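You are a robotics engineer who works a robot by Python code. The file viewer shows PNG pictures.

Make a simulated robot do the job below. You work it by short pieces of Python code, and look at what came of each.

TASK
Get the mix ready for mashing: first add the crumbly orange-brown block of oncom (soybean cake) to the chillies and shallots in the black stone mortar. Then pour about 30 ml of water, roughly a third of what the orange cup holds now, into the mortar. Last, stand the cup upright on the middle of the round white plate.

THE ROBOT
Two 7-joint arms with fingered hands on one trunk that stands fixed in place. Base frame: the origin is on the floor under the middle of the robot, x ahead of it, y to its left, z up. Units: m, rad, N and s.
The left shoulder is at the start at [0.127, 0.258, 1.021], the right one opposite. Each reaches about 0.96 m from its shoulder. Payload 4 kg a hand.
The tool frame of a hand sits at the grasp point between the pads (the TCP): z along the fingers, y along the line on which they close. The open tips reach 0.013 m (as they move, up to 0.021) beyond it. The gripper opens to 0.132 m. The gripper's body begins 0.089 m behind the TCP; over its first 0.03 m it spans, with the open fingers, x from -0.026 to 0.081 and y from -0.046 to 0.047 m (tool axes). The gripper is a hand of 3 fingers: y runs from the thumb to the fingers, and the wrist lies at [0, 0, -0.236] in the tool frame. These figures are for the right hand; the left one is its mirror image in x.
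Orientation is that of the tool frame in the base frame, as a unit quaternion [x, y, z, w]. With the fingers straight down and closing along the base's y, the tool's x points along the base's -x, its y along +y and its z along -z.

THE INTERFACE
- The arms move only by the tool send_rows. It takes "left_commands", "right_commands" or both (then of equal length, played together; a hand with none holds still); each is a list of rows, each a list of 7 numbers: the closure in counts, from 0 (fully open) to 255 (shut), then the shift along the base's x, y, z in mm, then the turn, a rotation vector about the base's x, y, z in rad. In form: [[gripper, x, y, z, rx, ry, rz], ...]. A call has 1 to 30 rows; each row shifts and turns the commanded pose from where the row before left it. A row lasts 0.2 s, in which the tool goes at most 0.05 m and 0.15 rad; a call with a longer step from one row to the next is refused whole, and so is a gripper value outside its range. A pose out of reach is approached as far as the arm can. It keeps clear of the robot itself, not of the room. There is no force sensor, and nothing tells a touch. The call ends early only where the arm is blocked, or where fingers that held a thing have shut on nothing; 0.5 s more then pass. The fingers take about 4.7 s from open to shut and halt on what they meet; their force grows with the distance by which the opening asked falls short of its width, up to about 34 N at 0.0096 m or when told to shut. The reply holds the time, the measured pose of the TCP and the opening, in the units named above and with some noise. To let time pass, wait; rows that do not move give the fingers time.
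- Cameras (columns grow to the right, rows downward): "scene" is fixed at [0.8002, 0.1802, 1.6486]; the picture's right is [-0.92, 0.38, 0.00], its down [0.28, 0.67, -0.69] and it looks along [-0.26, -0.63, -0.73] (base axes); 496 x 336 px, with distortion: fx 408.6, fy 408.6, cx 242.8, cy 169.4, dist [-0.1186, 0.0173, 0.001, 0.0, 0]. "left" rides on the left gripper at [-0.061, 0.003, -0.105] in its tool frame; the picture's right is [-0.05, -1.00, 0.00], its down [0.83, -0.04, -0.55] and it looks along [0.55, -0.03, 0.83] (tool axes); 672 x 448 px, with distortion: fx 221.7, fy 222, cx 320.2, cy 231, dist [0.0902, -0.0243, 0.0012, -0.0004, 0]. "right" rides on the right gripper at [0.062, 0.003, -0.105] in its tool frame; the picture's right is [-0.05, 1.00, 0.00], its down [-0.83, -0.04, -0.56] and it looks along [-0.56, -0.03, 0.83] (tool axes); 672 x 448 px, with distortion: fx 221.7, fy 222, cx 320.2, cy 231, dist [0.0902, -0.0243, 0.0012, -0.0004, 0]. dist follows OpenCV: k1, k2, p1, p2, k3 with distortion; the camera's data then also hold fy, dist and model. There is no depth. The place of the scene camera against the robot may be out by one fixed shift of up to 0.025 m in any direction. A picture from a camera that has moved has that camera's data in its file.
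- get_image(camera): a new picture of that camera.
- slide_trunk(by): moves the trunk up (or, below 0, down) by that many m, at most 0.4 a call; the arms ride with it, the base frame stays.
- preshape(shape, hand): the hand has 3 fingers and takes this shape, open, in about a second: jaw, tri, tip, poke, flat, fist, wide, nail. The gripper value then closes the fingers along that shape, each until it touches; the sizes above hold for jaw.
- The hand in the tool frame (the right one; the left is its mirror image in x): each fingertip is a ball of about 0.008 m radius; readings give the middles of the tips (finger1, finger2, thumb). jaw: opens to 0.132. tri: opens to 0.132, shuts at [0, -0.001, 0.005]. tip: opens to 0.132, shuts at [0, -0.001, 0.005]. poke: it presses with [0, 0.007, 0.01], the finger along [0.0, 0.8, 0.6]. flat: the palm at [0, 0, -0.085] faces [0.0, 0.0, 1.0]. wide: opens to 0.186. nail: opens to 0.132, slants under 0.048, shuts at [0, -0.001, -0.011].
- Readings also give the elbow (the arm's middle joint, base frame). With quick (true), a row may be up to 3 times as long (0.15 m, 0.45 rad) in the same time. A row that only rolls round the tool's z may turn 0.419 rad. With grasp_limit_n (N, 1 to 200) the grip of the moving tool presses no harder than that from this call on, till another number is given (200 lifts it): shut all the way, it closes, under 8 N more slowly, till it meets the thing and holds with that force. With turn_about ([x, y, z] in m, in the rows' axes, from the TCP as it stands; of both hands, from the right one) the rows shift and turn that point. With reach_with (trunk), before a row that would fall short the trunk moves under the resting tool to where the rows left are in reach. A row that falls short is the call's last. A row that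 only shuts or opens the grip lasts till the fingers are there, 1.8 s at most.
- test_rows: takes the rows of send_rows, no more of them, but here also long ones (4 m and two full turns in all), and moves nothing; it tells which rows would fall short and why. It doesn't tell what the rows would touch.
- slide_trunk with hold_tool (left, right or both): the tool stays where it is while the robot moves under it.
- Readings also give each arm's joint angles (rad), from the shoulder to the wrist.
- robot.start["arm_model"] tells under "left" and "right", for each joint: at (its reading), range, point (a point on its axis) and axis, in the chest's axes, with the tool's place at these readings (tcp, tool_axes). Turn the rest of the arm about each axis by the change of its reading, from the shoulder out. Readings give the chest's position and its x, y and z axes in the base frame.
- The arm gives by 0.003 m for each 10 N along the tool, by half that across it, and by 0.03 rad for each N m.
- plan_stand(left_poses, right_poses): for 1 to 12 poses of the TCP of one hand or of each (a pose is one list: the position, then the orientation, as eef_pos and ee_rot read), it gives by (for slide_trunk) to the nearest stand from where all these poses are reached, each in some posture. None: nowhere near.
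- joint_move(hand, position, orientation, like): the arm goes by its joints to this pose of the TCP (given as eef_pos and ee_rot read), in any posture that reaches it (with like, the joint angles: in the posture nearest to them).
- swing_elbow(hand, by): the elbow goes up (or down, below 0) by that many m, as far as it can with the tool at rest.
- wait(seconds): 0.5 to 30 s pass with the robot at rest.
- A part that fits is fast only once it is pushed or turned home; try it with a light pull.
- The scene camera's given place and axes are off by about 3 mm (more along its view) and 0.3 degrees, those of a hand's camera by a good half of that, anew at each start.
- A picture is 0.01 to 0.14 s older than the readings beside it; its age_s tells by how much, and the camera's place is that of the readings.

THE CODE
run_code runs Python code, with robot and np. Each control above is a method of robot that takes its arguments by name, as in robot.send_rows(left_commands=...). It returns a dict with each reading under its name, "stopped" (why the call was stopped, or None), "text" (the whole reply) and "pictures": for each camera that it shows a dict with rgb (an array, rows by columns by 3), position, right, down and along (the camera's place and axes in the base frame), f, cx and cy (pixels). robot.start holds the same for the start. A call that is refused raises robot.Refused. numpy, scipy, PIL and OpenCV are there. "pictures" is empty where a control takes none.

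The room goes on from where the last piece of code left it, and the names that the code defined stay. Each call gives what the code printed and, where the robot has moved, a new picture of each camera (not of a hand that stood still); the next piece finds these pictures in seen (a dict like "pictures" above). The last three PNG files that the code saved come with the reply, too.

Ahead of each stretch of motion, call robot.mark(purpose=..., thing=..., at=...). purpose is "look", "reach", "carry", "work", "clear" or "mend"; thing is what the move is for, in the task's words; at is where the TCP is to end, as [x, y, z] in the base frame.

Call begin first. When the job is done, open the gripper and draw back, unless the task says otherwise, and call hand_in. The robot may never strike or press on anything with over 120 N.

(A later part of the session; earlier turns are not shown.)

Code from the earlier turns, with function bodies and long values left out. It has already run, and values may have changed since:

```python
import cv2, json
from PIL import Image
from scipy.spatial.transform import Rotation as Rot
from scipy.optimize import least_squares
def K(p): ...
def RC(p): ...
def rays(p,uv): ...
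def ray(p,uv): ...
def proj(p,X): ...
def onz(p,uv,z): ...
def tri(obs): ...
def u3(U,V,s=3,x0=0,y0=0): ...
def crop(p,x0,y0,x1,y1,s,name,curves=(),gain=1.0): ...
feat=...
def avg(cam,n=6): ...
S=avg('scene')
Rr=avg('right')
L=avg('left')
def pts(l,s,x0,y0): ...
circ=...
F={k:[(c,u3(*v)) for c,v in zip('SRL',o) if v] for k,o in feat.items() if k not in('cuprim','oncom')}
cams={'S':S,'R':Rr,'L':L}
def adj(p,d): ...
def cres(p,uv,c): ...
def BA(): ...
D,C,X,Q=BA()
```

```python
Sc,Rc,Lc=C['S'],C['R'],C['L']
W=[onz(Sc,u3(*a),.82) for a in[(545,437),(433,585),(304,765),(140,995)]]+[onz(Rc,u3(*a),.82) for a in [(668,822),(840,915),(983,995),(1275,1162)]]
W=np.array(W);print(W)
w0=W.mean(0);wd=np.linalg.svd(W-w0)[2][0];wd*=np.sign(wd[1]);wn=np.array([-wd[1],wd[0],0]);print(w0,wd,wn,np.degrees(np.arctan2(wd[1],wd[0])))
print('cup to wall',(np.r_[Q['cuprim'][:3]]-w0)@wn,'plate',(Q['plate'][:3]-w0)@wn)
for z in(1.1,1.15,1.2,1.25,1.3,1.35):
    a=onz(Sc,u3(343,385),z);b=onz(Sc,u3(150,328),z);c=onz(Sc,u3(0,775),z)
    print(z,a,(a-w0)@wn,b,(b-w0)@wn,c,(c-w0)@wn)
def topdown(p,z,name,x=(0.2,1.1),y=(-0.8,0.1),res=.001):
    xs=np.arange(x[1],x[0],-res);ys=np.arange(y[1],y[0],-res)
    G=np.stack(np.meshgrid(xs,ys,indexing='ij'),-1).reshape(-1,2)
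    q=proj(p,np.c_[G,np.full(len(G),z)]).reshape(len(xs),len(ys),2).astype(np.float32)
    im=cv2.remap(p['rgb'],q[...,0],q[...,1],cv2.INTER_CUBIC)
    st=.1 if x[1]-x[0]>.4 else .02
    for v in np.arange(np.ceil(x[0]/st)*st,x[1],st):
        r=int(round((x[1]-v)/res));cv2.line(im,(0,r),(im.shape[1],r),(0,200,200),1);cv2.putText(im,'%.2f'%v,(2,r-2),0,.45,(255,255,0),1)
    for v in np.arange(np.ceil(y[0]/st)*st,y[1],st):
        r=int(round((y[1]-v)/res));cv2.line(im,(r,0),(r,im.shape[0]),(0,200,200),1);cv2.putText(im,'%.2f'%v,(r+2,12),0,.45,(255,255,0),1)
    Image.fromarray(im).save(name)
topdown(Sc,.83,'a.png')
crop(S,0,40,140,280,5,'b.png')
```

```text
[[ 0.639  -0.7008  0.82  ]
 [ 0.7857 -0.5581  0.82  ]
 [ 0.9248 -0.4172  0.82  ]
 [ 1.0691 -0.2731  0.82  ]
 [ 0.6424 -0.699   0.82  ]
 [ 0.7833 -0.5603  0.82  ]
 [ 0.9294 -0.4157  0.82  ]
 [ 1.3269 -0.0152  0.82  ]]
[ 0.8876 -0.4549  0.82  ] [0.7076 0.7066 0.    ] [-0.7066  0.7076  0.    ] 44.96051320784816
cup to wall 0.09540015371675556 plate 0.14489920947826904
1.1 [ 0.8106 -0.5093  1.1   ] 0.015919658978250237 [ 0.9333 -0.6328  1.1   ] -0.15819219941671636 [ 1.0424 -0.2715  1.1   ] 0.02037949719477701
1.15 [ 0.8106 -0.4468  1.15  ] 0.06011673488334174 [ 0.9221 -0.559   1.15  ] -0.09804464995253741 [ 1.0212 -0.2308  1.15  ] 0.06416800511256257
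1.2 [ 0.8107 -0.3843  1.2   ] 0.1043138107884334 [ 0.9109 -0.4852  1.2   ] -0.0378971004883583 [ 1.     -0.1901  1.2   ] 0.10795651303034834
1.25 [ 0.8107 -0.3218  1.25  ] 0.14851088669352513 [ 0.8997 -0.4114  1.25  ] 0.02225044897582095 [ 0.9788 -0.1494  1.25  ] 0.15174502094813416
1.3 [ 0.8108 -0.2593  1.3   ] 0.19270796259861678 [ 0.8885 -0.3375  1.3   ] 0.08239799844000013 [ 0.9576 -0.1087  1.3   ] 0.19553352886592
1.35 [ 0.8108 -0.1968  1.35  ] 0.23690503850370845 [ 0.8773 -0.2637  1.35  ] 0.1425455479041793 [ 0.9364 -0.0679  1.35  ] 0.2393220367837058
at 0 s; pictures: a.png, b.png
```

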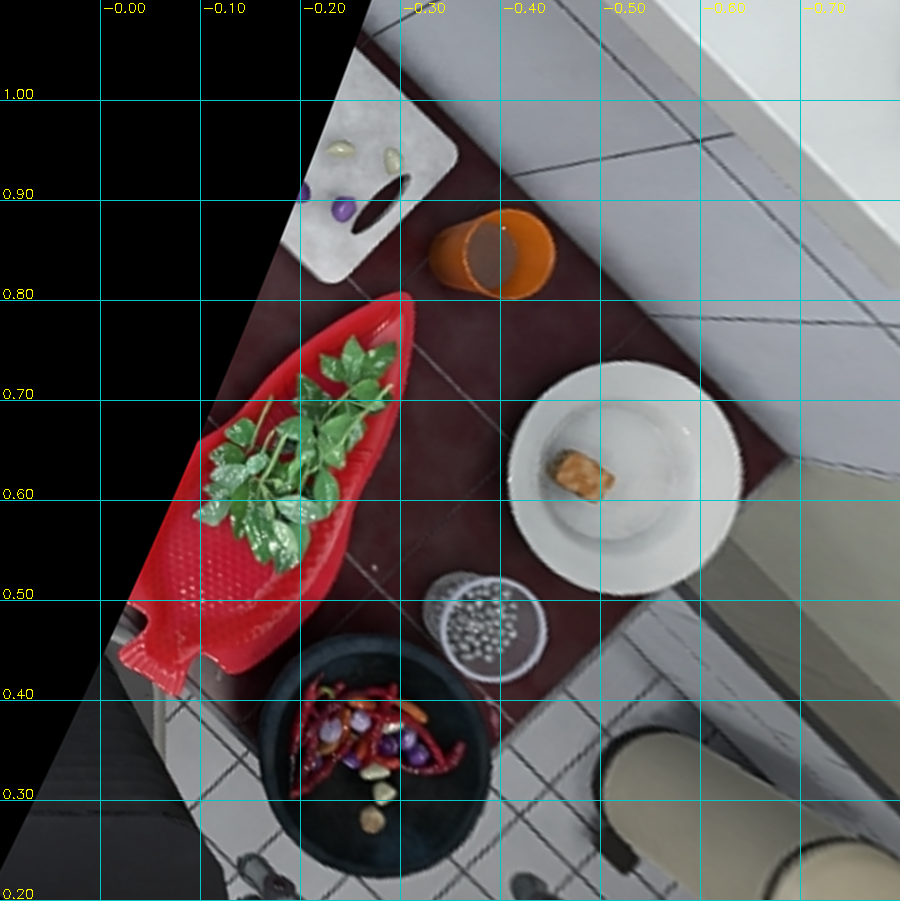

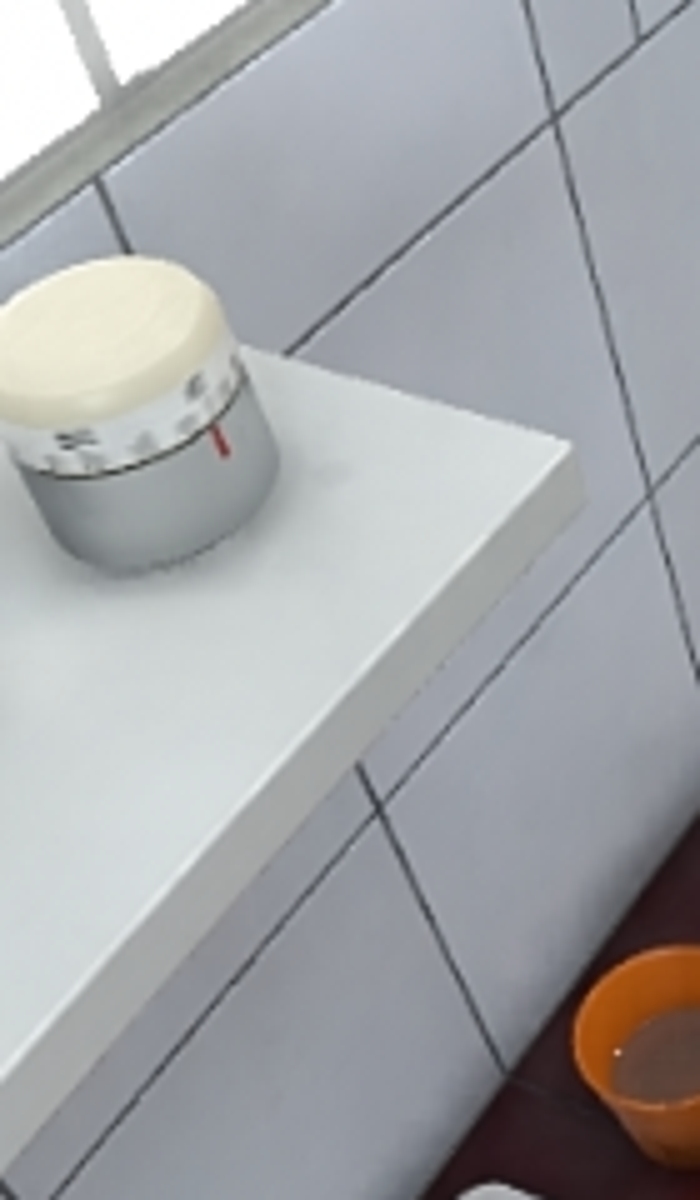

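```python
def circle(c,r,n=90,R=np.eye(3)):
    a=np.linspace(0,2*np.pi,n,endpoint=False)
    return np.array(c)+(np.c_[np.cos(a),np.sin(a),0*a]*r)@R.T
cx,cy,cz,cr=Q['cuprim']
wS=pts([(312,570),(335,490),(400,420),(480,378),(560,365),(640,385),(695,435)],14,100,215)
wR=pts([(390,580),(460,597),(540,580)],16,315,295)
bS=pts([(420,795),(480,826),(540,833),(610,815),(690,760)],14,100,215)
bR=pts([(305,305),(360,258),(450,235),(540,245),(590,285)],16,315,295)
s=least_squares(lambda x:np.r_[cres(Sc,wS,np.r_[cx,cy,x]),cres(Rc,wR,np.r_[cx,cy,x])],[.855,.034]);print('water',s.x,s.fun);wz,wr=s.x
s=least_squares(lambda x:np.r_[cres(Sc,bS,np.r_[cx,cy,x]),cres(Rc,bR,np.r_[cx,cy,x])],[.82,.03]);print('base',s.x,s.fun);bz,br=s.x
cv=[circle([cx,cy,cz],cr),circle([cx,cy,wz],wr),circle([cx,cy,bz],br)]
crop(Sc,100,215,170,285,12,'a.png',cv,1.5);crop(Rc,315,295,375,355,14,'b.png',cv,1.5)
def vol(tilt,R,r,h,over=0):
    z=(np.arange(2000)+.5)/2000*h;rr=r+(R-r)*z/h;t=np.radians(tilt)
    x0=R-((h-z)*np.cos(t)+over)/np.sin(t)
    u=np.clip(x0/rr,-1,1)
    return (rr**2*(np.arccos(u)-u*np.sqrt(1-u*u))).mean()*h*1e6
for t in range(40,68,2):print(t,round(vol(t,.040,.029,.069),1))
```

```text
water [0.8561 0.0333] [-0.1224 -0.0844  0.0828 -0.0278 -0.1923 -0.0848  0.2967  0.4075 -0.1896 -0.0259]
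base [0.8248 0.034 ] [ 0.125  -0.2865 -0.4502 -0.1678  0.3484  0.7369  0.2905 -0.0548 -0.4109  0.0202]
40 120.5
42 112.3
44 103.7
46 94.9
48 86.0
50 77.5
52 69.3
54 61.5
56 54.2
58 47.3
60 40.9
62 34.8
64 29.2
66 24.0
at 0 s; pictures: a.png, b.png
```

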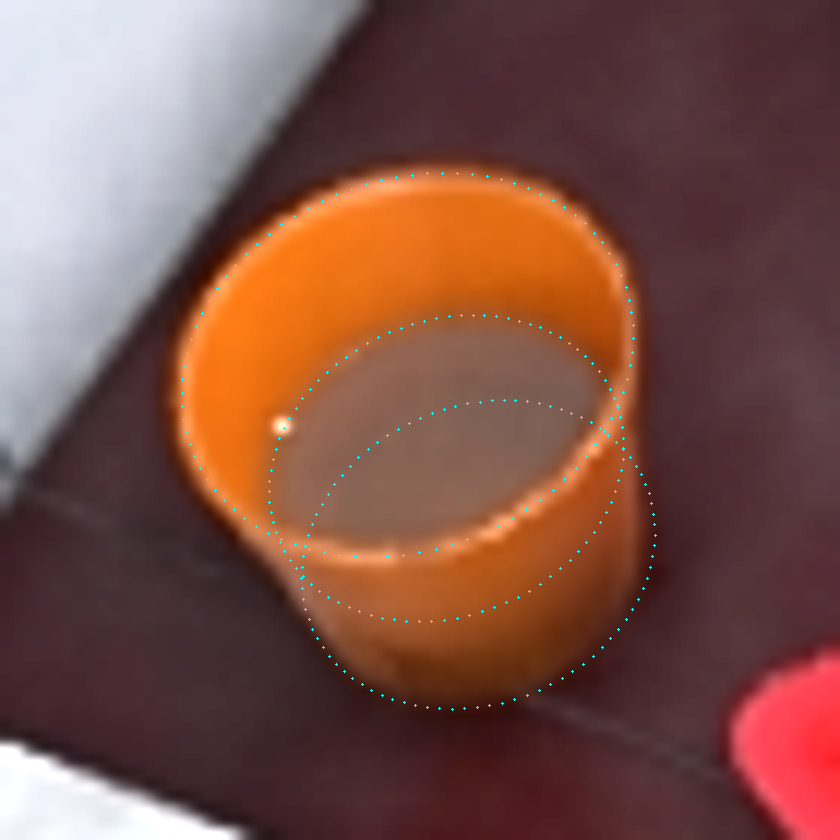

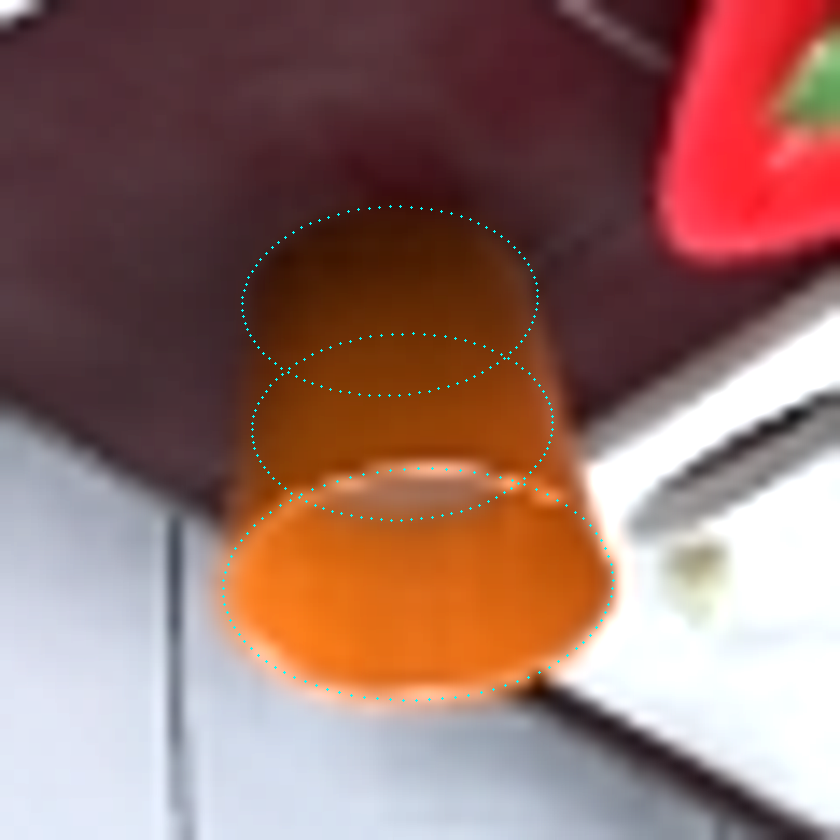

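```python
def ori(az,pitch,roll=0):
    # fingers point along azimuth az, 'pitch' below horizontal; camera on top
    a,p=np.radians([az,pitch])
    z=np.array([np.cos(a)*np.cos(p),np.sin(a)*np.cos(p),-np.sin(p)])
    y=np.array([np.sin(a),-np.cos(a),0]);x=np.cross(y,z)
    return Rot.from_matrix(np.c_[x,y,z])*Rot.from_rotvec([0,0,np.radians(roll)])
AM=robot.start['arm_model']['right']
def fk(q,st):
    R=np.eye(3);t=np.zeros(3);P=[]
    for i in range(7):
        p=np.array(AM['point'][i]);a=np.array(AM['axis'][i]);a=a/np.linalg.norm(a)
        P.append(R@p+t)
        Ri=Rot.from_rotvec(a*(q[i]-AM['at'][i])).as_matrix()
        t=R@(p-Ri@p)+t;R=R@Ri
    Cm=np.array(st['chest axes']).T;c=np.array(st['chest position'])
    return Cm@(R@np.array(AM['tcp'])+t)+c,Cm@R@np.array(AM['tool_axes']).T,np.array(P)@Cm.T+c
st=robot.start
print(fk(st['right_joint angles'],st))
def longrows(p,R,wps,g=0):
    rows=[]
    for q,Rq in wps:
        q=np.array(q,float)
        rows.append([g,*((q-p)*1000),*(Rq*R.inv()).as_rotvec()]);p,R=q,Rq
    return [[float(v) for v in r] for r in rows]
p0=np.array(st['right_eef_pos']);R0=Rot.from_quat(st['right_ee_rot'])
wps=[([.60,-.47,.97],ori(-124,90)),([.626,-.472,.842],ori(-124,90)),([.6,-.45,.95],ori(-124,90)),([.37,-.25,.95],ori(-90,90)),([.36,-.25,.88],ori(-90,90)),([.38,-.25,.97],ori(-90,90)),
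([.75,-.35,.95],ori(-10,35)),([.843,-.365,.868],ori(-10,35)),([.8,-.365,.97],ori(-10,35)),([.38,-.31,.97],ori(70,35)),([.37,-.28,.94],ori(70,90)),([.38,-.31,.97],ori(70,35)),([.626,-.511,.97],ori(0,35)),([.626,-.511,.875],ori(0,35))]
r=robot.test_rows(right_commands=longrows(p0,R0,wps));print(r['text'])
r=robot.plan_stand(right_poses=[[*p,*R.as_quat()] for p,R in wps[:11]+wps[-1:]]);print(r['text'])
```

```text
(array([ 0.2662, -0.406 ,  1.1753]), array([[-1.    , -0.0005,  0.0016],
       [-0.0004,  1.    , -0.0017],
       [-0.0016, -0.0017, -1.    ]]), array([[ 0.1268, -0.1842,  1.0205],
       [ 0.1267, -0.2578,  1.0205],
       [ 0.0634, -0.3136,  1.0775],
       [-0.061 , -0.4499,  1.2307],
       [ 0.0359, -0.4691,  1.3044],
       [ 0.2658, -0.4056,  1.4116],
       [ 0.2659, -0.4057,  1.3566]]))
every row is in reach
right fingertips at the last pose, as now bent (base frame): [[0.636, -0.584, 0.884], [0.622, -0.584, 0.864], [0.628, -0.435, 0.874]]
by: 0.0
at 0 s; pictures: scene
```

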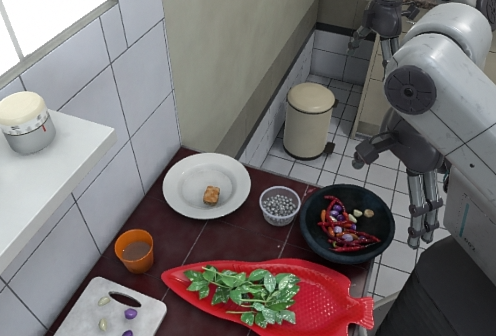

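```python
r=robot.test_rows(right_commands=longrows(p0,R0,wps[:2]));print({k:v for k,v in r.items() if k!='pictures'})
lo,hi=np.array(AM['range']).T
def ik(p,R,q0,st,wmid=0.0):
    def f(q):
        a,M,_=fk(q,st)
        return np.r_[(a-p)*100,Rot.from_matrix(M@R.as_matrix().T).as_rotvec()*30,(q-q0)*.1,(q-(lo+hi)/2)/(hi-lo)*wmid]
    s=least_squares(f,np.clip(q0,lo+1e-4,hi-1e-4),bounds=(lo,hi));return s.x,np.linalg.norm(s.fun[:6])
def simpath(st,wps,wmid=0.05):
    q=np.array(st['right_joint angles']);p=np.array(st['right_eef_pos']);R=Rot.from_quat(st['right_ee_rot'])
    for b,Rb in wps:
        b=np.array(b);rv=(Rb*R.inv()).as_rotvec();n=int(max(np.linalg.norm(b-p)/.05,np.linalg.norm(rv)/.15))+1
        for i in range(1,n+1):
            q,e=ik(p+(b-p)*i/n,Rot.from_rotvec(rv*i/n)*R,q,st,wmid)
        P=fk(q,st)[2];print(b,'q',q.round(2),'e %.2f'%e,'elb',P[3].round(2),'wr',P[5].round(2));p,R=b,Rb
simpath(st,wps)
```

```text
{'stopped': None, 'text': 'every row is in reach\nright fingertips at the last pose, as now bent (base frame): [[0.557, -0.44, 0.839], [0.57, -0.42, 0.839], [0.687, -0.513, 0.84]]', 'every row is in reach': '', 'right fingertips at the last pose, as now bent (base frame)': [[0.557, -0.44, 0.839], [0.57, -0.42, 0.839], [0.687, -0.513, 0.84]]}
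[ 0.6  -0.47  0.97] q [ 0.04  2.28  0.16  1.43 -0.87  1.46  0.59] e 0.00 elb [ 0.23 -0.51  1.23] wr [ 0.6  -0.47  1.21]
[ 0.626 -0.472  0.842] q [-0.2   2.26  0.17  1.45 -0.9   1.22  0.61] e 0.00 elb [ 0.27 -0.52  1.19] wr [ 0.63 -0.47  1.08]
[ 0.6  -0.45  0.95] q [ 0.03  2.29  0.17  1.49 -0.87  1.41  0.64] e 0.00 elb [ 0.23 -0.51  1.23] wr [ 0.6  -0.45  1.19]
[ 0.37 -0.25  0.95] q [ 0.51  2.16  0.25  2.35 -0.88  1.43  0.76] e 0.00 elb [ 0.13 -0.54  1.22] wr [ 0.37 -0.25  1.19]
[ 0.36 -0.25  0.88] q [ 0.44  2.13  0.15  2.46 -1.03  1.28  0.83] e 0.00 elb [ 0.14 -0.54  1.21] wr [ 0.36 -0.25  1.12]
[ 0.38 -0.25  0.97] q [ 0.49  2.18  0.3   2.29 -0.84  1.46  0.73] e 0.00 elb [ 0.13 -0.53  1.23] wr [ 0.38 -0.25  1.21]
[ 0.75 -0.35  0.95] q [-0.08  2.38  0.38  1.83 -1.87  0.64 -0.29] e 0.00 elb [ 0.26 -0.48  1.24] wr [ 0.56 -0.32  1.09]
[ 0.843 -0.365  0.868] q [-0.45  2.5   0.47  1.48 -1.94  0.49 -0.24] e 0.00 elb [ 0.35 -0.45  1.19] wr [ 0.65 -0.33  1.  ]
[ 0.8   -0.365  0.97 ] q [-0.19  2.39  0.46  1.62 -1.73  0.61 -0.49] e 0.00 elb [ 0.29 -0.48  1.23] wr [ 0.61 -0.33  1.11]
[ 0.38 -0.31  0.97] q [ 0.07  0.82  0.93  2.27 -1.07  1.74 -2.27] e 0.00 elb [ 0.08 -0.52  0.81] wr [ 0.31 -0.49  1.11]
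[ 0.37 -0.28  0.94] q [ 0.04  1.75  0.78  2.33 -1.13  1.76 -1.89] e 0.00 elb [ 0.17 -0.59  1.09] wr [ 0.37 -0.28  1.18]
[ 0.38 -0.31  0.97] q [ 0.11  0.81  0.91  2.27 -1.09  1.77 -2.25] e 0.00 elb [ 0.09 -0.52  0.81] wr [ 0.31 -0.49  1.11]
[ 0.626 -0.511  0.97 ] q [ 0.16  1.16  0.75  1.95 -1.9   1.23 -1.48] e 0.00 elb [ 0.13 -0.58  0.9 ] wr [ 0.43 -0.51  1.11]
[ 0.626 -0.511  0.875] q [ 0.04  0.99  0.71  1.99 -2.01  1.08 -1.55] e 0.00 elb [ 0.1  -0.55  0.85] wr [ 0.43 -0.51  1.01]
at 0 s; pictures: scene
```

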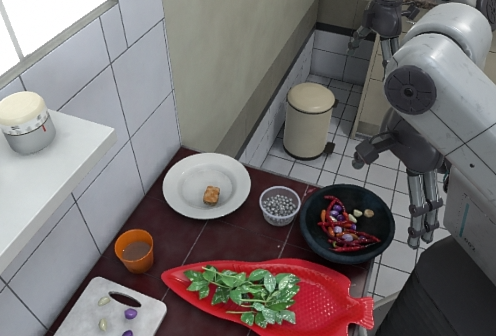

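```python
from scipy.interpolate import PchipInterpolator
from scipy.spatial.transform import Slerp
state={'st':robot.start}
def pose():
    s=state['st'];return np.array(s['right_eef_pos']),Rot.from_quat(s['right_ee_rot'])
def show(r):
    state['st']=r
    print('stopped',r['stopped'],'t',r['clock'])
    for k in('right_eef_pos','right_ee_rot','right_opening','right_fingertips','right_joint angles','right_elbow','chest position'):print(' ',k,r.get(k))
def rows_from(fn,g0,g1,vmax=.04,wmax=.13,nmin=2,ramp=.25):
    # fn(s)->(pos,Rot), s in 0..1; eased, evenly paced
    ss=np.linspace(0,1,301);PP=[fn(s) for s in ss]
    c=np.r_[0,np.cumsum([max(np.linalg.norm(b[0]-a[0])/vmax,(b[1]*a[1].inv()).magnitude()/wmax,1e-9) for a,b in zip(PP,PP[1:])])]
    n=max(nmin,int(np.ceil(c[-1]/(1-ramp))))
    tt=np.linspace(0,1,1001);v=np.clip(np.minimum(tt,1-tt)/ramp,0,1);e=np.cumsum(v);e=(e-e[0])/(e[-1]-e[0])
    u=np.interp(np.linspace(0,1,n+1),tt,e);PP=[fn(s) for s in np.interp(u*c[-1],c,ss)]
    return [[int(round(g0+(g1-g0)*(i+1)/n)),*map(float,(b[0]-a[0])*1000),*map(float,(b[1]*a[1].inv()).as_rotvec())] for i,(a,b) in enumerate(zip(PP,PP[1:]))]
def bez(P,s):
    P=[np.array(p,float) for p in P]
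    while len(P)>1:P=[a*(1-s)+b*s for a,b in zip(P,P[1:])]
    return P[0]
def sm(s,a,b):
    u=np.clip((s-a)/(b-a),0,1);return u*u*(3-2*u)
def pathfn(ctrl,R1,rs=None):
    p,R=pose();rv=(R1*R.inv()).as_rotvec()
    return lambda s:(bez([p]+list(ctrl),s),Rot.from_rotvec(rv*(s if rs is None else sm(s,*rs)))*R)
Ro=ori(-123,90)
rows=rows_from(pathfn([[.5,-.45,1.13],[.626,-.472,1.05],[.626,-.472,.91]],Ro),0,130);print(len(rows))
print(robot.test_rows(right_commands=rows)['text'])
robot.mark(purpose='reach',thing='block of oncom',at=[.626,-.472,.845])
r=robot.send_rows(right_commands=rows);show(r);print(r['text'])
```

```text
17
every row is in reach
right fingertips at the last pose, as now bent (base frame): [[0.556, -0.441, 0.907], [0.569, -0.421, 0.907], [0.688, -0.512, 0.908]]
stopped None t 4.6
  right_eef_pos [0.6245, -0.4706, 0.9129]
  right_ee_rot [-0.476, 0.879, 0.0, 0.001]
  right_opening 0.0638
  right_fingertips [[0.0118, 0.0401, 0.005], [-0.0124, 0.0398, 0.0055], [-0.0004, -0.0403, 0.0041]]
  right_joint angles [-0.075, 2.271, 0.192, 1.429, -0.888, 1.361, 0.592]
  right_elbow [0.2505, -0.5138, 1.2083]
  chest position [0.096, -0.0016, 1.0345]
clock: 4.6
left_eef_pos: [0.4833, -0.0804, 1.2081]
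left_ee_rot: [0.001, 1.0, 0.0, -0.001]
left_opening: 0.1319
left_shape: jaw
left_fingertips: [[-0.012, 0.0738, 0.0053], [0.0121, 0.0746, 0.0056], [0.0, -0.075, 0.0043]]
left_joint angles: [2.761, 0.014, -1.599, 0.939, -0.853, 2.011, -0.49]
left_elbow: [0.3582, 0.2315, 1.2696]
right_eef_pos: [0.6245, -0.4706, 0.9129]
right_ee_rot: [-0.476, 0.879, 0.0, 0.001]
right_opening: 0.0638
right_shape: jaw
right_fingertips: [[0.0118, 0.0401, 0.005], [-0.0124, 0.0398, 0.0055], [-0.0004, -0.0403, 0.0041]]
right_joint angles: [-0.075, 2.271, 0.192, 1.429, -0.888, 1.361, 0.592]
right_elbow: [0.2505, -0.5138, 1.2083]
right joints allow a turn about the tool's z of: [2.618, -3.665]
trunk travel left (down, up): [-0.083, 0.379]
chest position: [0.096, -0.0016, 1.0345]
chest axes: [[0.9321, 0.0007, -0.3622], [0.0, 1.0, 0.002], [0.3622, -0.0019, 0.9321]]
at 5 s; pictures: scene, right
```

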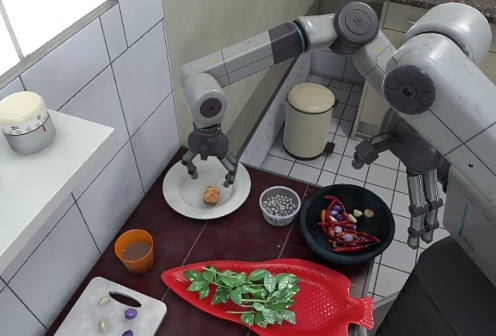

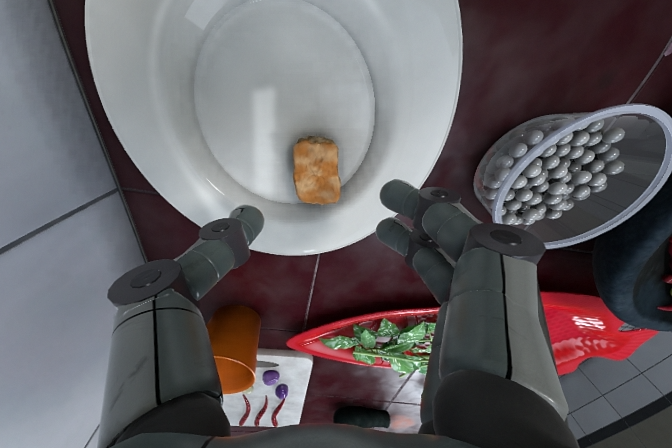

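```python
R1=avg('right',4);S1=avg('scene',4)
print(R1['position'],seen['right']['position'])
R1c=adj(R1,D['R'])
cv=[circle(Q['plate'][:3],Q['plate'][3]),circle(Q['well'][:3],Q['well'][3]),np.array([X[k] for k in('o1','o2','o3','o4')])]
crop(R1c,70,0,480,280,3,'a.png',cv,1.3)
crop(R1c,270,115,370,225,9,'b.png',cv,1.3)
crop(R1c,190,290,320,410,8,'c.png',[circle([cx,cy,cz],cr),circle([cx,cy,.82],.03)],1.6)
```

```text
right pos sd [0. 0. 0.] ax sd [0. 0. 0.]
scene pos sd [0. 0. 0.] ax sd [0. 0. 0.]
[ 0.5881 -0.5214  1.0185] [ 0.5881 -0.5214  1.0185]
at 5 s; pictures: a.png, b.png, c.png
```

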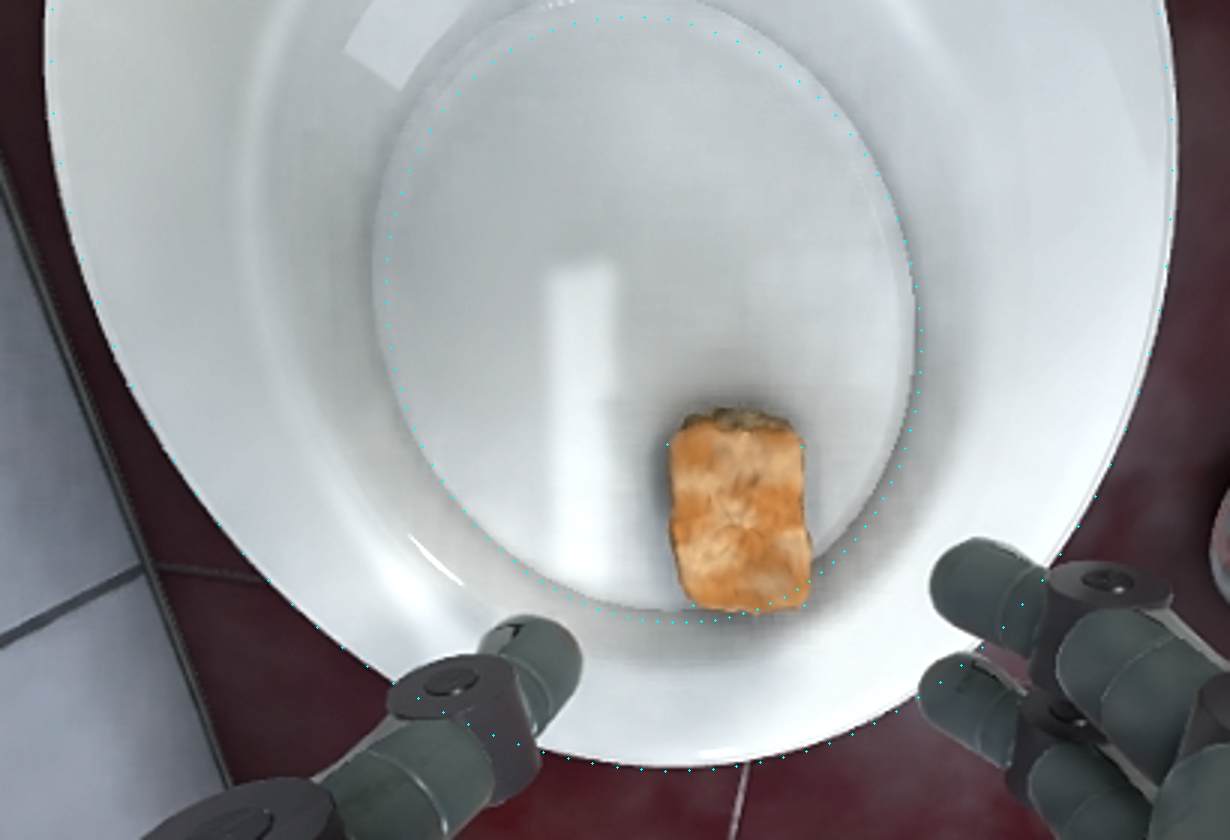

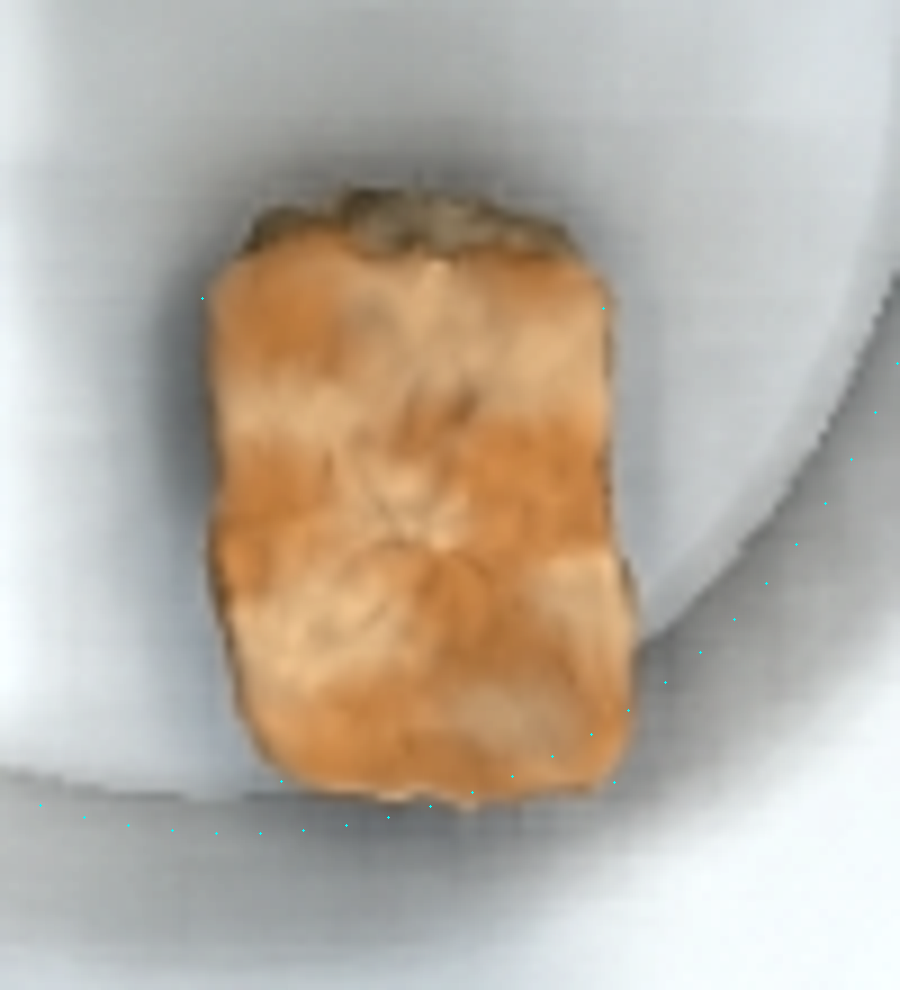

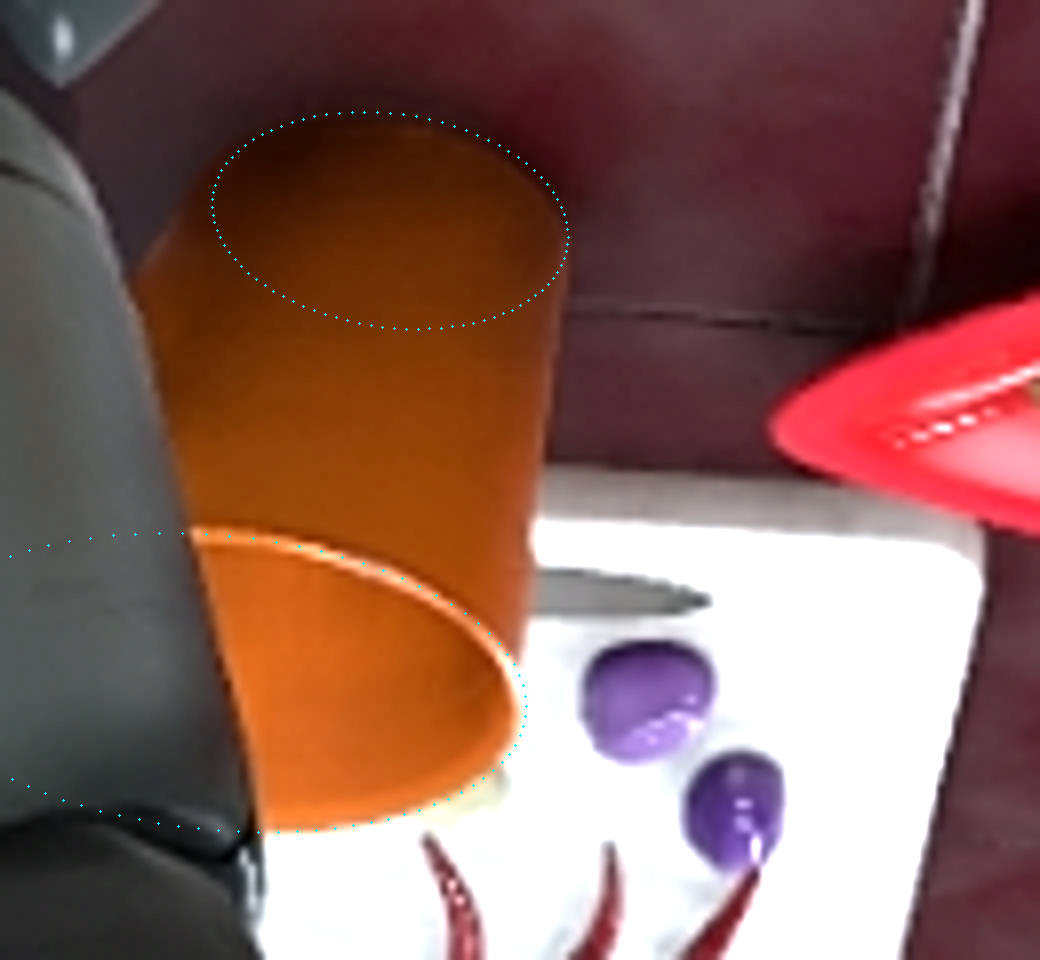

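```python
cams['R1']=R1
circ['plate']['obs'].append(('R1',pts([(45,40),(62,200),(120,370),(220,530),(370,668),(560,757),(680,768),(800,752),(900,710),(1080,525),(1145,370),(1179,150),(1168,20)],3,70,0)))
circ['well']['obs'].append(('R1',pts([(372,280),(395,400),(450,505),(530,578),(640,610),(850,530),(900,430),(916,320),(890,195),(830,90),(740,15),(400,95),(378,185)],3,70,0)))
circ['cuprim']['obs'].append(('R1',pts([(200,537),(300,547),(400,580),(480,635),(516,705),(490,770),(400,815),(280,830)],8,190,290)))
for k in('o1','o2','o3','o4'):Fk=F[k]
D,C,X,Q=BA();R1c=C['R1']
o=np.array([onz(R1c,a,.8455) for a in pts([(215,290),(310,232),(450,255),(590,270),(612,320),(610,520),(637,620),(625,770),(470,808),(300,790),(240,710),(212,550)],9,270,115)])
p,R=pose();print(R.inv().apply(o-p))
sh=pts([(262,60),(250,200),(270,350),(330,480),(425,555)],3,70,0)
s=least_squares(lambda x:np.r_[cres(R1c,sh[:4],np.r_[Q['plate'][:2],x]),cres(C['S'],pts([(225,420),(280,280),(480,190),(700,215),(820,380)],10,155,145),np.r_[Q['plate'][:2],x]),cres(C['L'],pts([(1150,100),(1020,368),(480,700),(262,430)],8,515,0),np.r_[Q['plate'][:2],x])],[.835,.08]);print('shoulder',s.x,s.fun)
```

```text
rms 1.0788540654416228
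{'S': array([-0.0133, -0.0014,  0.0051, -0.0026,  0.0026,  0.0036]), 'R': array([ 0.0002,  0.0002,  0.0009,  0.0015, -0.001 , -0.0015]), 'L': array([ 0.0012,  0.0001, -0.0006,  0.0014,  0.0051,  0.0007])}
ginger [ 0.3032 -0.2546  0.8653]
garlic [ 0.3247 -0.2699  0.8596]
shallot1 [ 0.3871 -0.2168  0.8614]
shallot2 [ 0.3947 -0.246   0.8593]
speck [ 0.5294 -0.2808  0.8216]
fishtip [ 0.8068 -0.3002  0.8401]
corner [ 0.64   -0.6976  0.8249]
bsh [ 0.8908 -0.2419  0.8375]
o1 [ 0.6284 -0.5015  0.8469]
o2 [ 0.6021 -0.4818  0.848 ]
o3 [ 0.6251 -0.4451  0.8466]
o4 [ 0.6507 -0.4638  0.8465]
plate [ 0.626  -0.5118  0.8471  0.1148]
well [ 0.626  -0.5125  0.8284  0.0668]
mortar [ 0.368  -0.2509  0.8804  0.1099]
cuprim [ 0.8431 -0.3658  0.8937  0.0409]
[[ 0.0227 -0.0189  0.0674]
 [ 0.0267 -0.0106  0.0674]
 [ 0.0244  0.0006  0.0674]
 [ 0.0226  0.0119  0.0673]
 [ 0.0187  0.0137  0.0674]
 [ 0.0019  0.0134  0.0674]
 [-0.0074  0.0158  0.0674]
 [-0.0222  0.0147  0.0674]
 [-0.0254 -0.0002  0.0674]
 [-0.0227 -0.0163  0.0675]
 [-0.0142 -0.0211  0.0674]
 [ 0.0011 -0.0218  0.0674]]
shoulder [0.843  0.0833] [-3.0425 -0.1084 -1.1806 -1.2496  2.4634  1.4786  1.8849  1.241   1.836   3.8569  4.8152  3.3262  1.0063]
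at 5 s; pictures: none, as the robot has not moved
```

```python
tg=[.626,-.475,.844]
rows=rows_from(pathfn([tg],Ro),150,163,vmax=.02);print(len(rows))
r=robot.send_rows(right_commands=rows);show(r)
```

```text
5
stopped None t 6.0
  right_eef_pos [0.626, -0.4757, 0.8424]
  right_ee_rot [-0.476, 0.879, 0.001, 0.001]
  right_opening 0.0476
  right_fingertips [[0.0125, 0.0302, 0.0044], [-0.0119, 0.0299, 0.0057], [0.0008, -0.0326, 0.0041]]
  right_joint angles [-0.169, 2.239, 0.168, 1.466, -0.922, 1.227, 0.6]
  right_elbow [0.2654, -0.5187, 1.1884]
  chest position [0.0961, -0.0018, 1.0345]
at 6 s; pictures: scene, right
```

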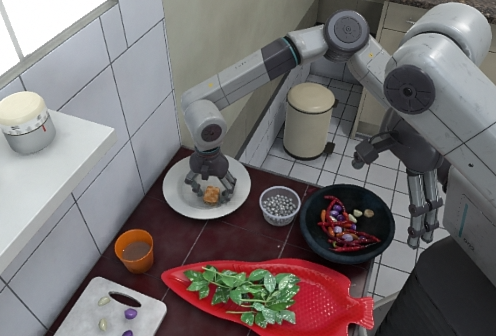

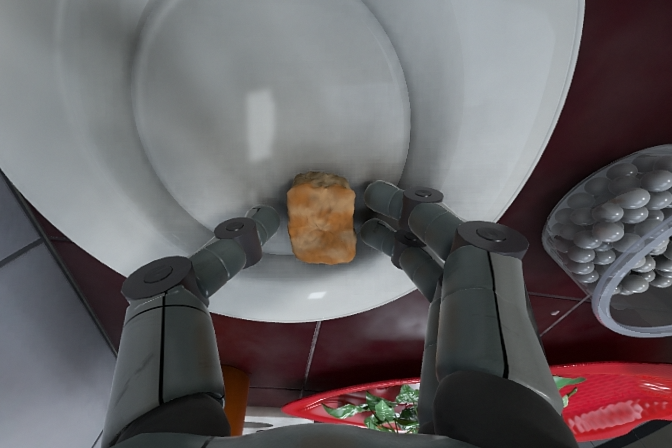

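```python
R2=seen['right']
r=robot.send_rows(right_commands=[[255,0,0,0,0,0,0]],grasp_limit_n=3);show(r)
```

```text
stopped None t 7.4
  right_eef_pos [0.626, -0.4755, 0.8425]
  right_ee_rot [-0.476, 0.879, 0.0, 0.001]
  right_opening 0.032
  right_fingertips [[0.0124, 0.0233, 0.0046], [-0.011, 0.0248, 0.0053], [0.0004, -0.0245, 0.0037]]
  right_joint angles [-0.168, 2.238, 0.168, 1.468, -0.922, 1.227, 0.602]
  right_elbow [0.2654, -0.5187, 1.1884]
  chest position [0.0962, -0.0017, 1.0345]
at 7 s; pictures: scene, right
```

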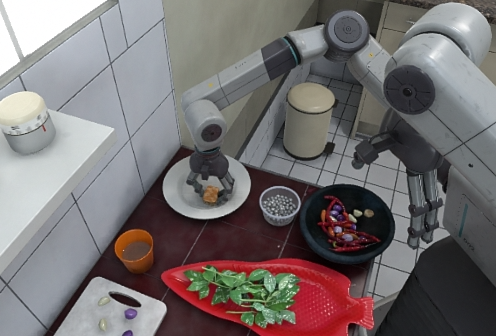

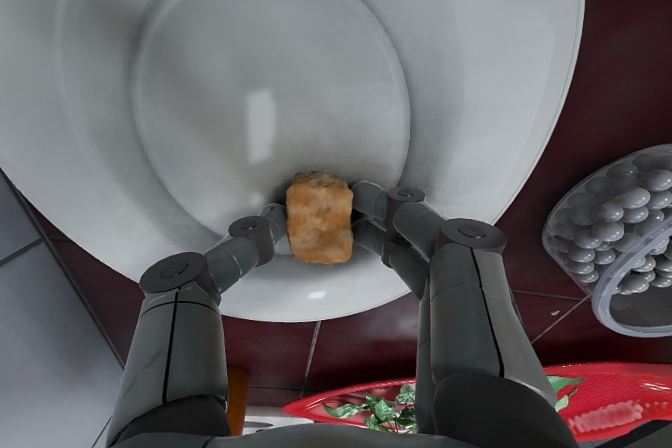

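```python
def br(p,g):
    q=dict(p);q['rgb']=np.clip(p['rgb']*g,0,255).astype(np.uint8);return q
topdown(br(C['R'],1.8),.86,'a.png',x=(.24,.50),y=(-.38,-.12),res=.0003)
topdown(br(C['L'],1.8),.86,'b.png',x=(.24,.50),y=(-.38,-.12),res=.0003)
# small clear tub
s=least_squares(lambda x:np.r_[cres(C['R'],pts([(966,695),(1030,637),(1100,692),(1035,750)],3,0,0),x),cres(C['S'],pts([(780,605),(840,560),(902,607),(842,652)],3,0,0),x),cres(C['L'],pts([(1352,410),(1410,465),(1543,335),(1490,281)],3,0,0),x)],[.48,-.37,.87,.05]);print(s.x)
```

```text
[ 0.4866 -0.3673  0.8704  0.0491]
at 7 s; pictures: a.png, b.png
```

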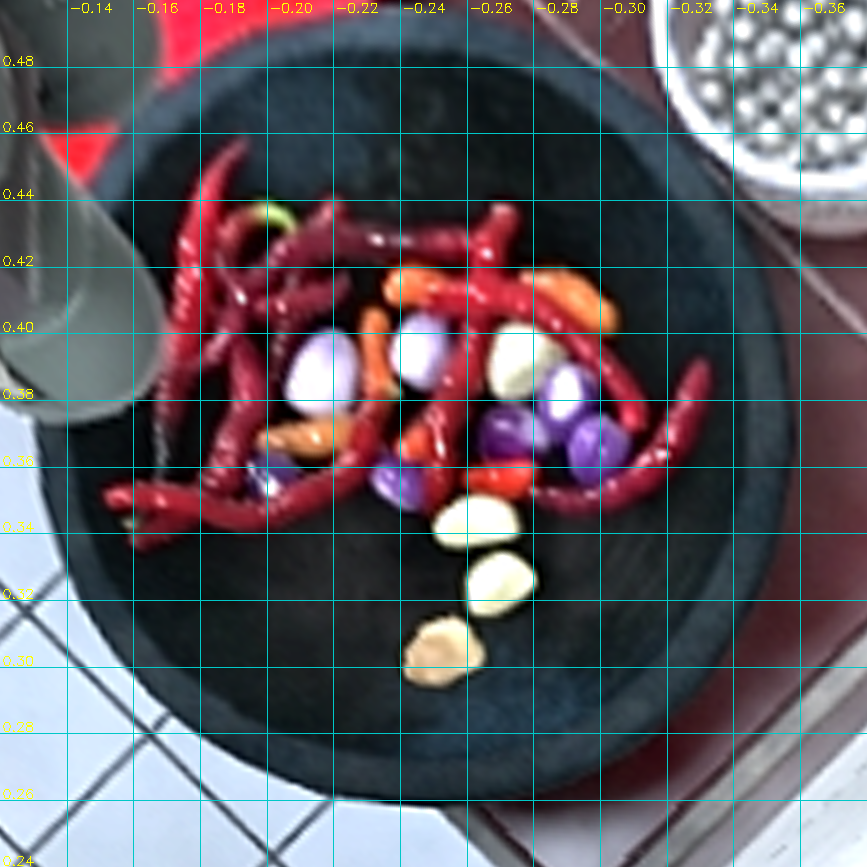

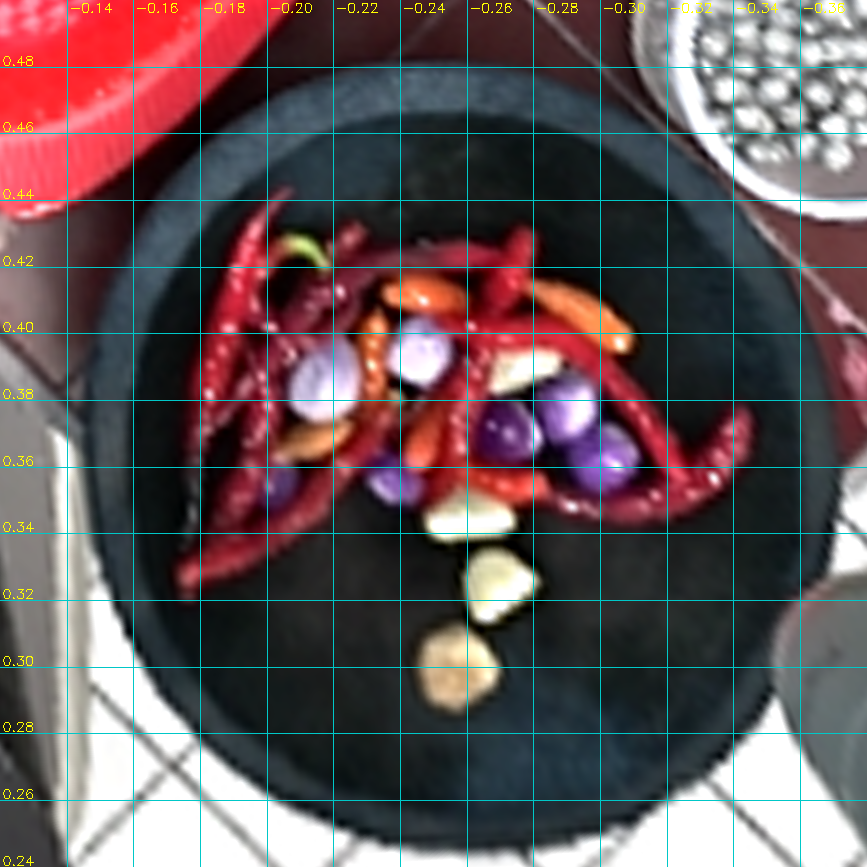

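```python
Rm=Rot.from_rotvec([0,np.radians(5),0])*Ro
print(Rm.as_matrix()[:,2])
rows=rows_from(pathfn([[.626,-.475,.98],[.52,-.385,.98],[.355,-.255,.99],[.353,-.254,.925]],Rm,(.2,.9)),255,255,vmax=.035);print(len(rows))
t=robot.test_rows(right_commands=rows+[[255,0,0,-48,0,0,0]]);print(t['text'])
if t['text'].startswith('every'):
    robot.mark(purpose='carry',thing='block of oncom',at=[.353,-.254,.882])
    r=robot.send_rows(right_commands=rows);show(r)
```

```text
[-0.0872 -0.     -0.9962]
17
every row is in reach
right fingertips at the last pose, as now bent (base frame): [[0.327, -0.252, 0.875], [0.338, -0.23, 0.874], [0.374, -0.268, 0.871]]
stopped None t 11.2
  right_eef_pos [0.3526, -0.2546, 0.9264]
  right_ee_rot [-0.479, 0.877, 0.022, -0.037]
  right_opening 0.0319
  right_fingertips [[0.0124, 0.0233, 0.0046], [-0.011, 0.0248, 0.0053], [0.0004, -0.0245, 0.0037]]
  right_joint angles [0.555, 2.231, 0.129, 2.398, -0.824, 1.382, 1.276]
  right_elbow [0.1194, -0.5252, 1.2357]
  chest position [0.0954, -0.0012, 1.0344]
at 11 s; pictures: scene, right
```

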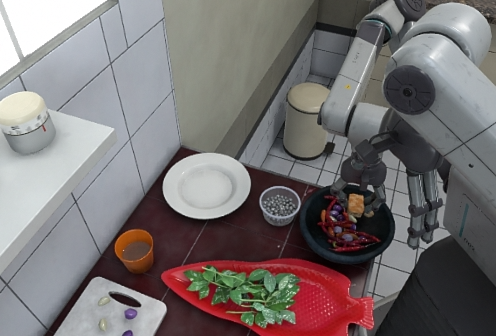

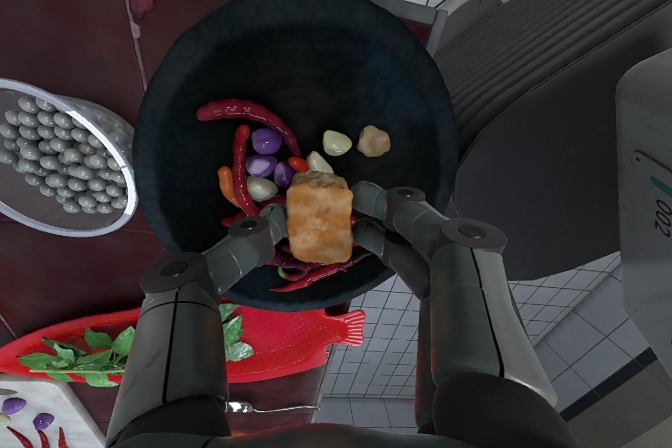

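```python
R3=seen['right']
tg=[.349,-.252,.8835]
rows=rows_from(pathfn([tg],Rm),255,255,vmax=.014);print(len(rows))
r=robot.send_rows(right_commands=rows);show(r)
```

```text
5
stopped None t 12.7
  right_eef_pos [0.3502, -0.2506, 0.8835]
  right_ee_rot [-0.479, 0.877, 0.022, -0.037]
  right_opening 0.0319
  right_fingertips [[0.0124, 0.0233, 0.0046], [-0.011, 0.0248, 0.0053], [0.0004, -0.0245, 0.0037]]
  right_joint angles [0.473, 2.241, 0.096, 2.456, -0.904, 1.258, 1.316]
  right_elbow [0.1336, -0.5223, 1.2339]
  chest position [0.0953, -0.0012, 1.0345]
at 13 s; pictures: scene, right
```

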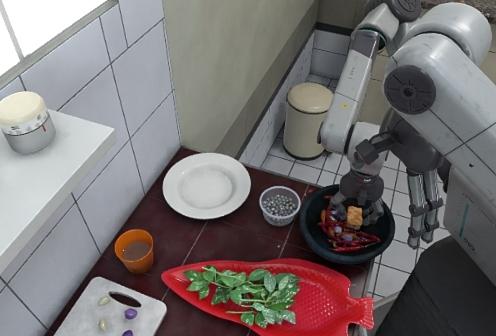

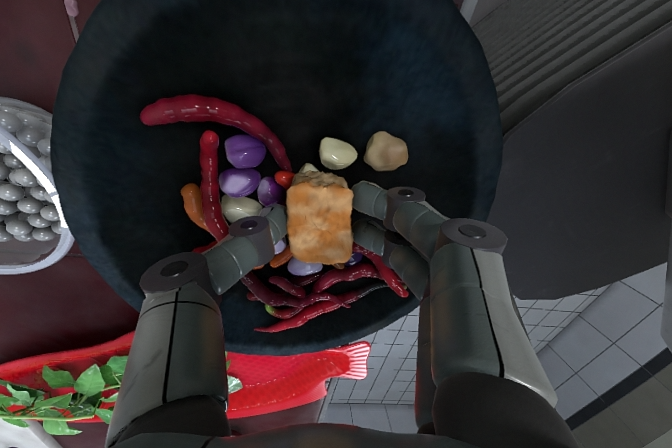

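```python
R4=seen['right'];L1=avg('left',3)
a,b=adj(R3,D['R']),adj(R4,D['R'])
for u,v in[((337,142),(338,153)),((374,141),(386,151)),((266,141),(244,151)),((262,165),(240,181))]:print(tri([(a,np.array(u)),(b,np.array(v))]))
crop(L1,345,130,460,240,9,'a.png',gain=2)
crop(seen['scene'],305,180,395,260,10,'b.png',gain=1.8)
# chilli under the block, from the first views
for z in(.856,.86,.864,.868):
    pr=proj(C['R'],[[.365,-.251,.86],[.38,-.255,.86]]);pl=proj(C['L'],[[.365,-.257,.86],[.38,-.259,.86]])
    print(z,[onz(C['R'],u,z)[:2] for u in pr],[onz(C['L'],u,z)[:2] for u in pl])
```

```text
left pos sd [0. 0. 0.] ax sd [0. 0. 0.]
(array([ 0.3226, -0.2661,  0.8532]), [array([-0.,  0.]), array([ 0.1, -0. ])])
(array([ 0.2984, -0.2481,  0.8489]), [array([ 0.1, -0.1]), array([-0.1,  0.1])])
(array([ 0.3645, -0.2988,  0.8569]), [array([-0.2, -0.4]), array([0.3, 0.5])])
(array([ 0.3793, -0.2881,  0.8553]), [array([-0.3, -0.4]), array([0.5, 0.5])])
0.856 [array([ 0.3665, -0.2495]), array([ 0.3816, -0.2536])] [array([ 0.3634, -0.2586]), array([ 0.3786, -0.2606])]
0.86 [array([ 0.365, -0.251]), array([ 0.38 , -0.255])] [array([ 0.365, -0.257]), array([ 0.38 , -0.259])]
0.864 [array([ 0.3635, -0.2525]), array([ 0.3784, -0.2564])] [array([ 0.3666, -0.2555]), array([ 0.3815, -0.2574])]
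0.868 [array([ 0.362, -0.254]), array([ 0.3768, -0.2579])] [array([ 0.3682, -0.2539]), array([ 0.3829, -0.2558])]
at 13 s; pictures: a.png, b.png
```

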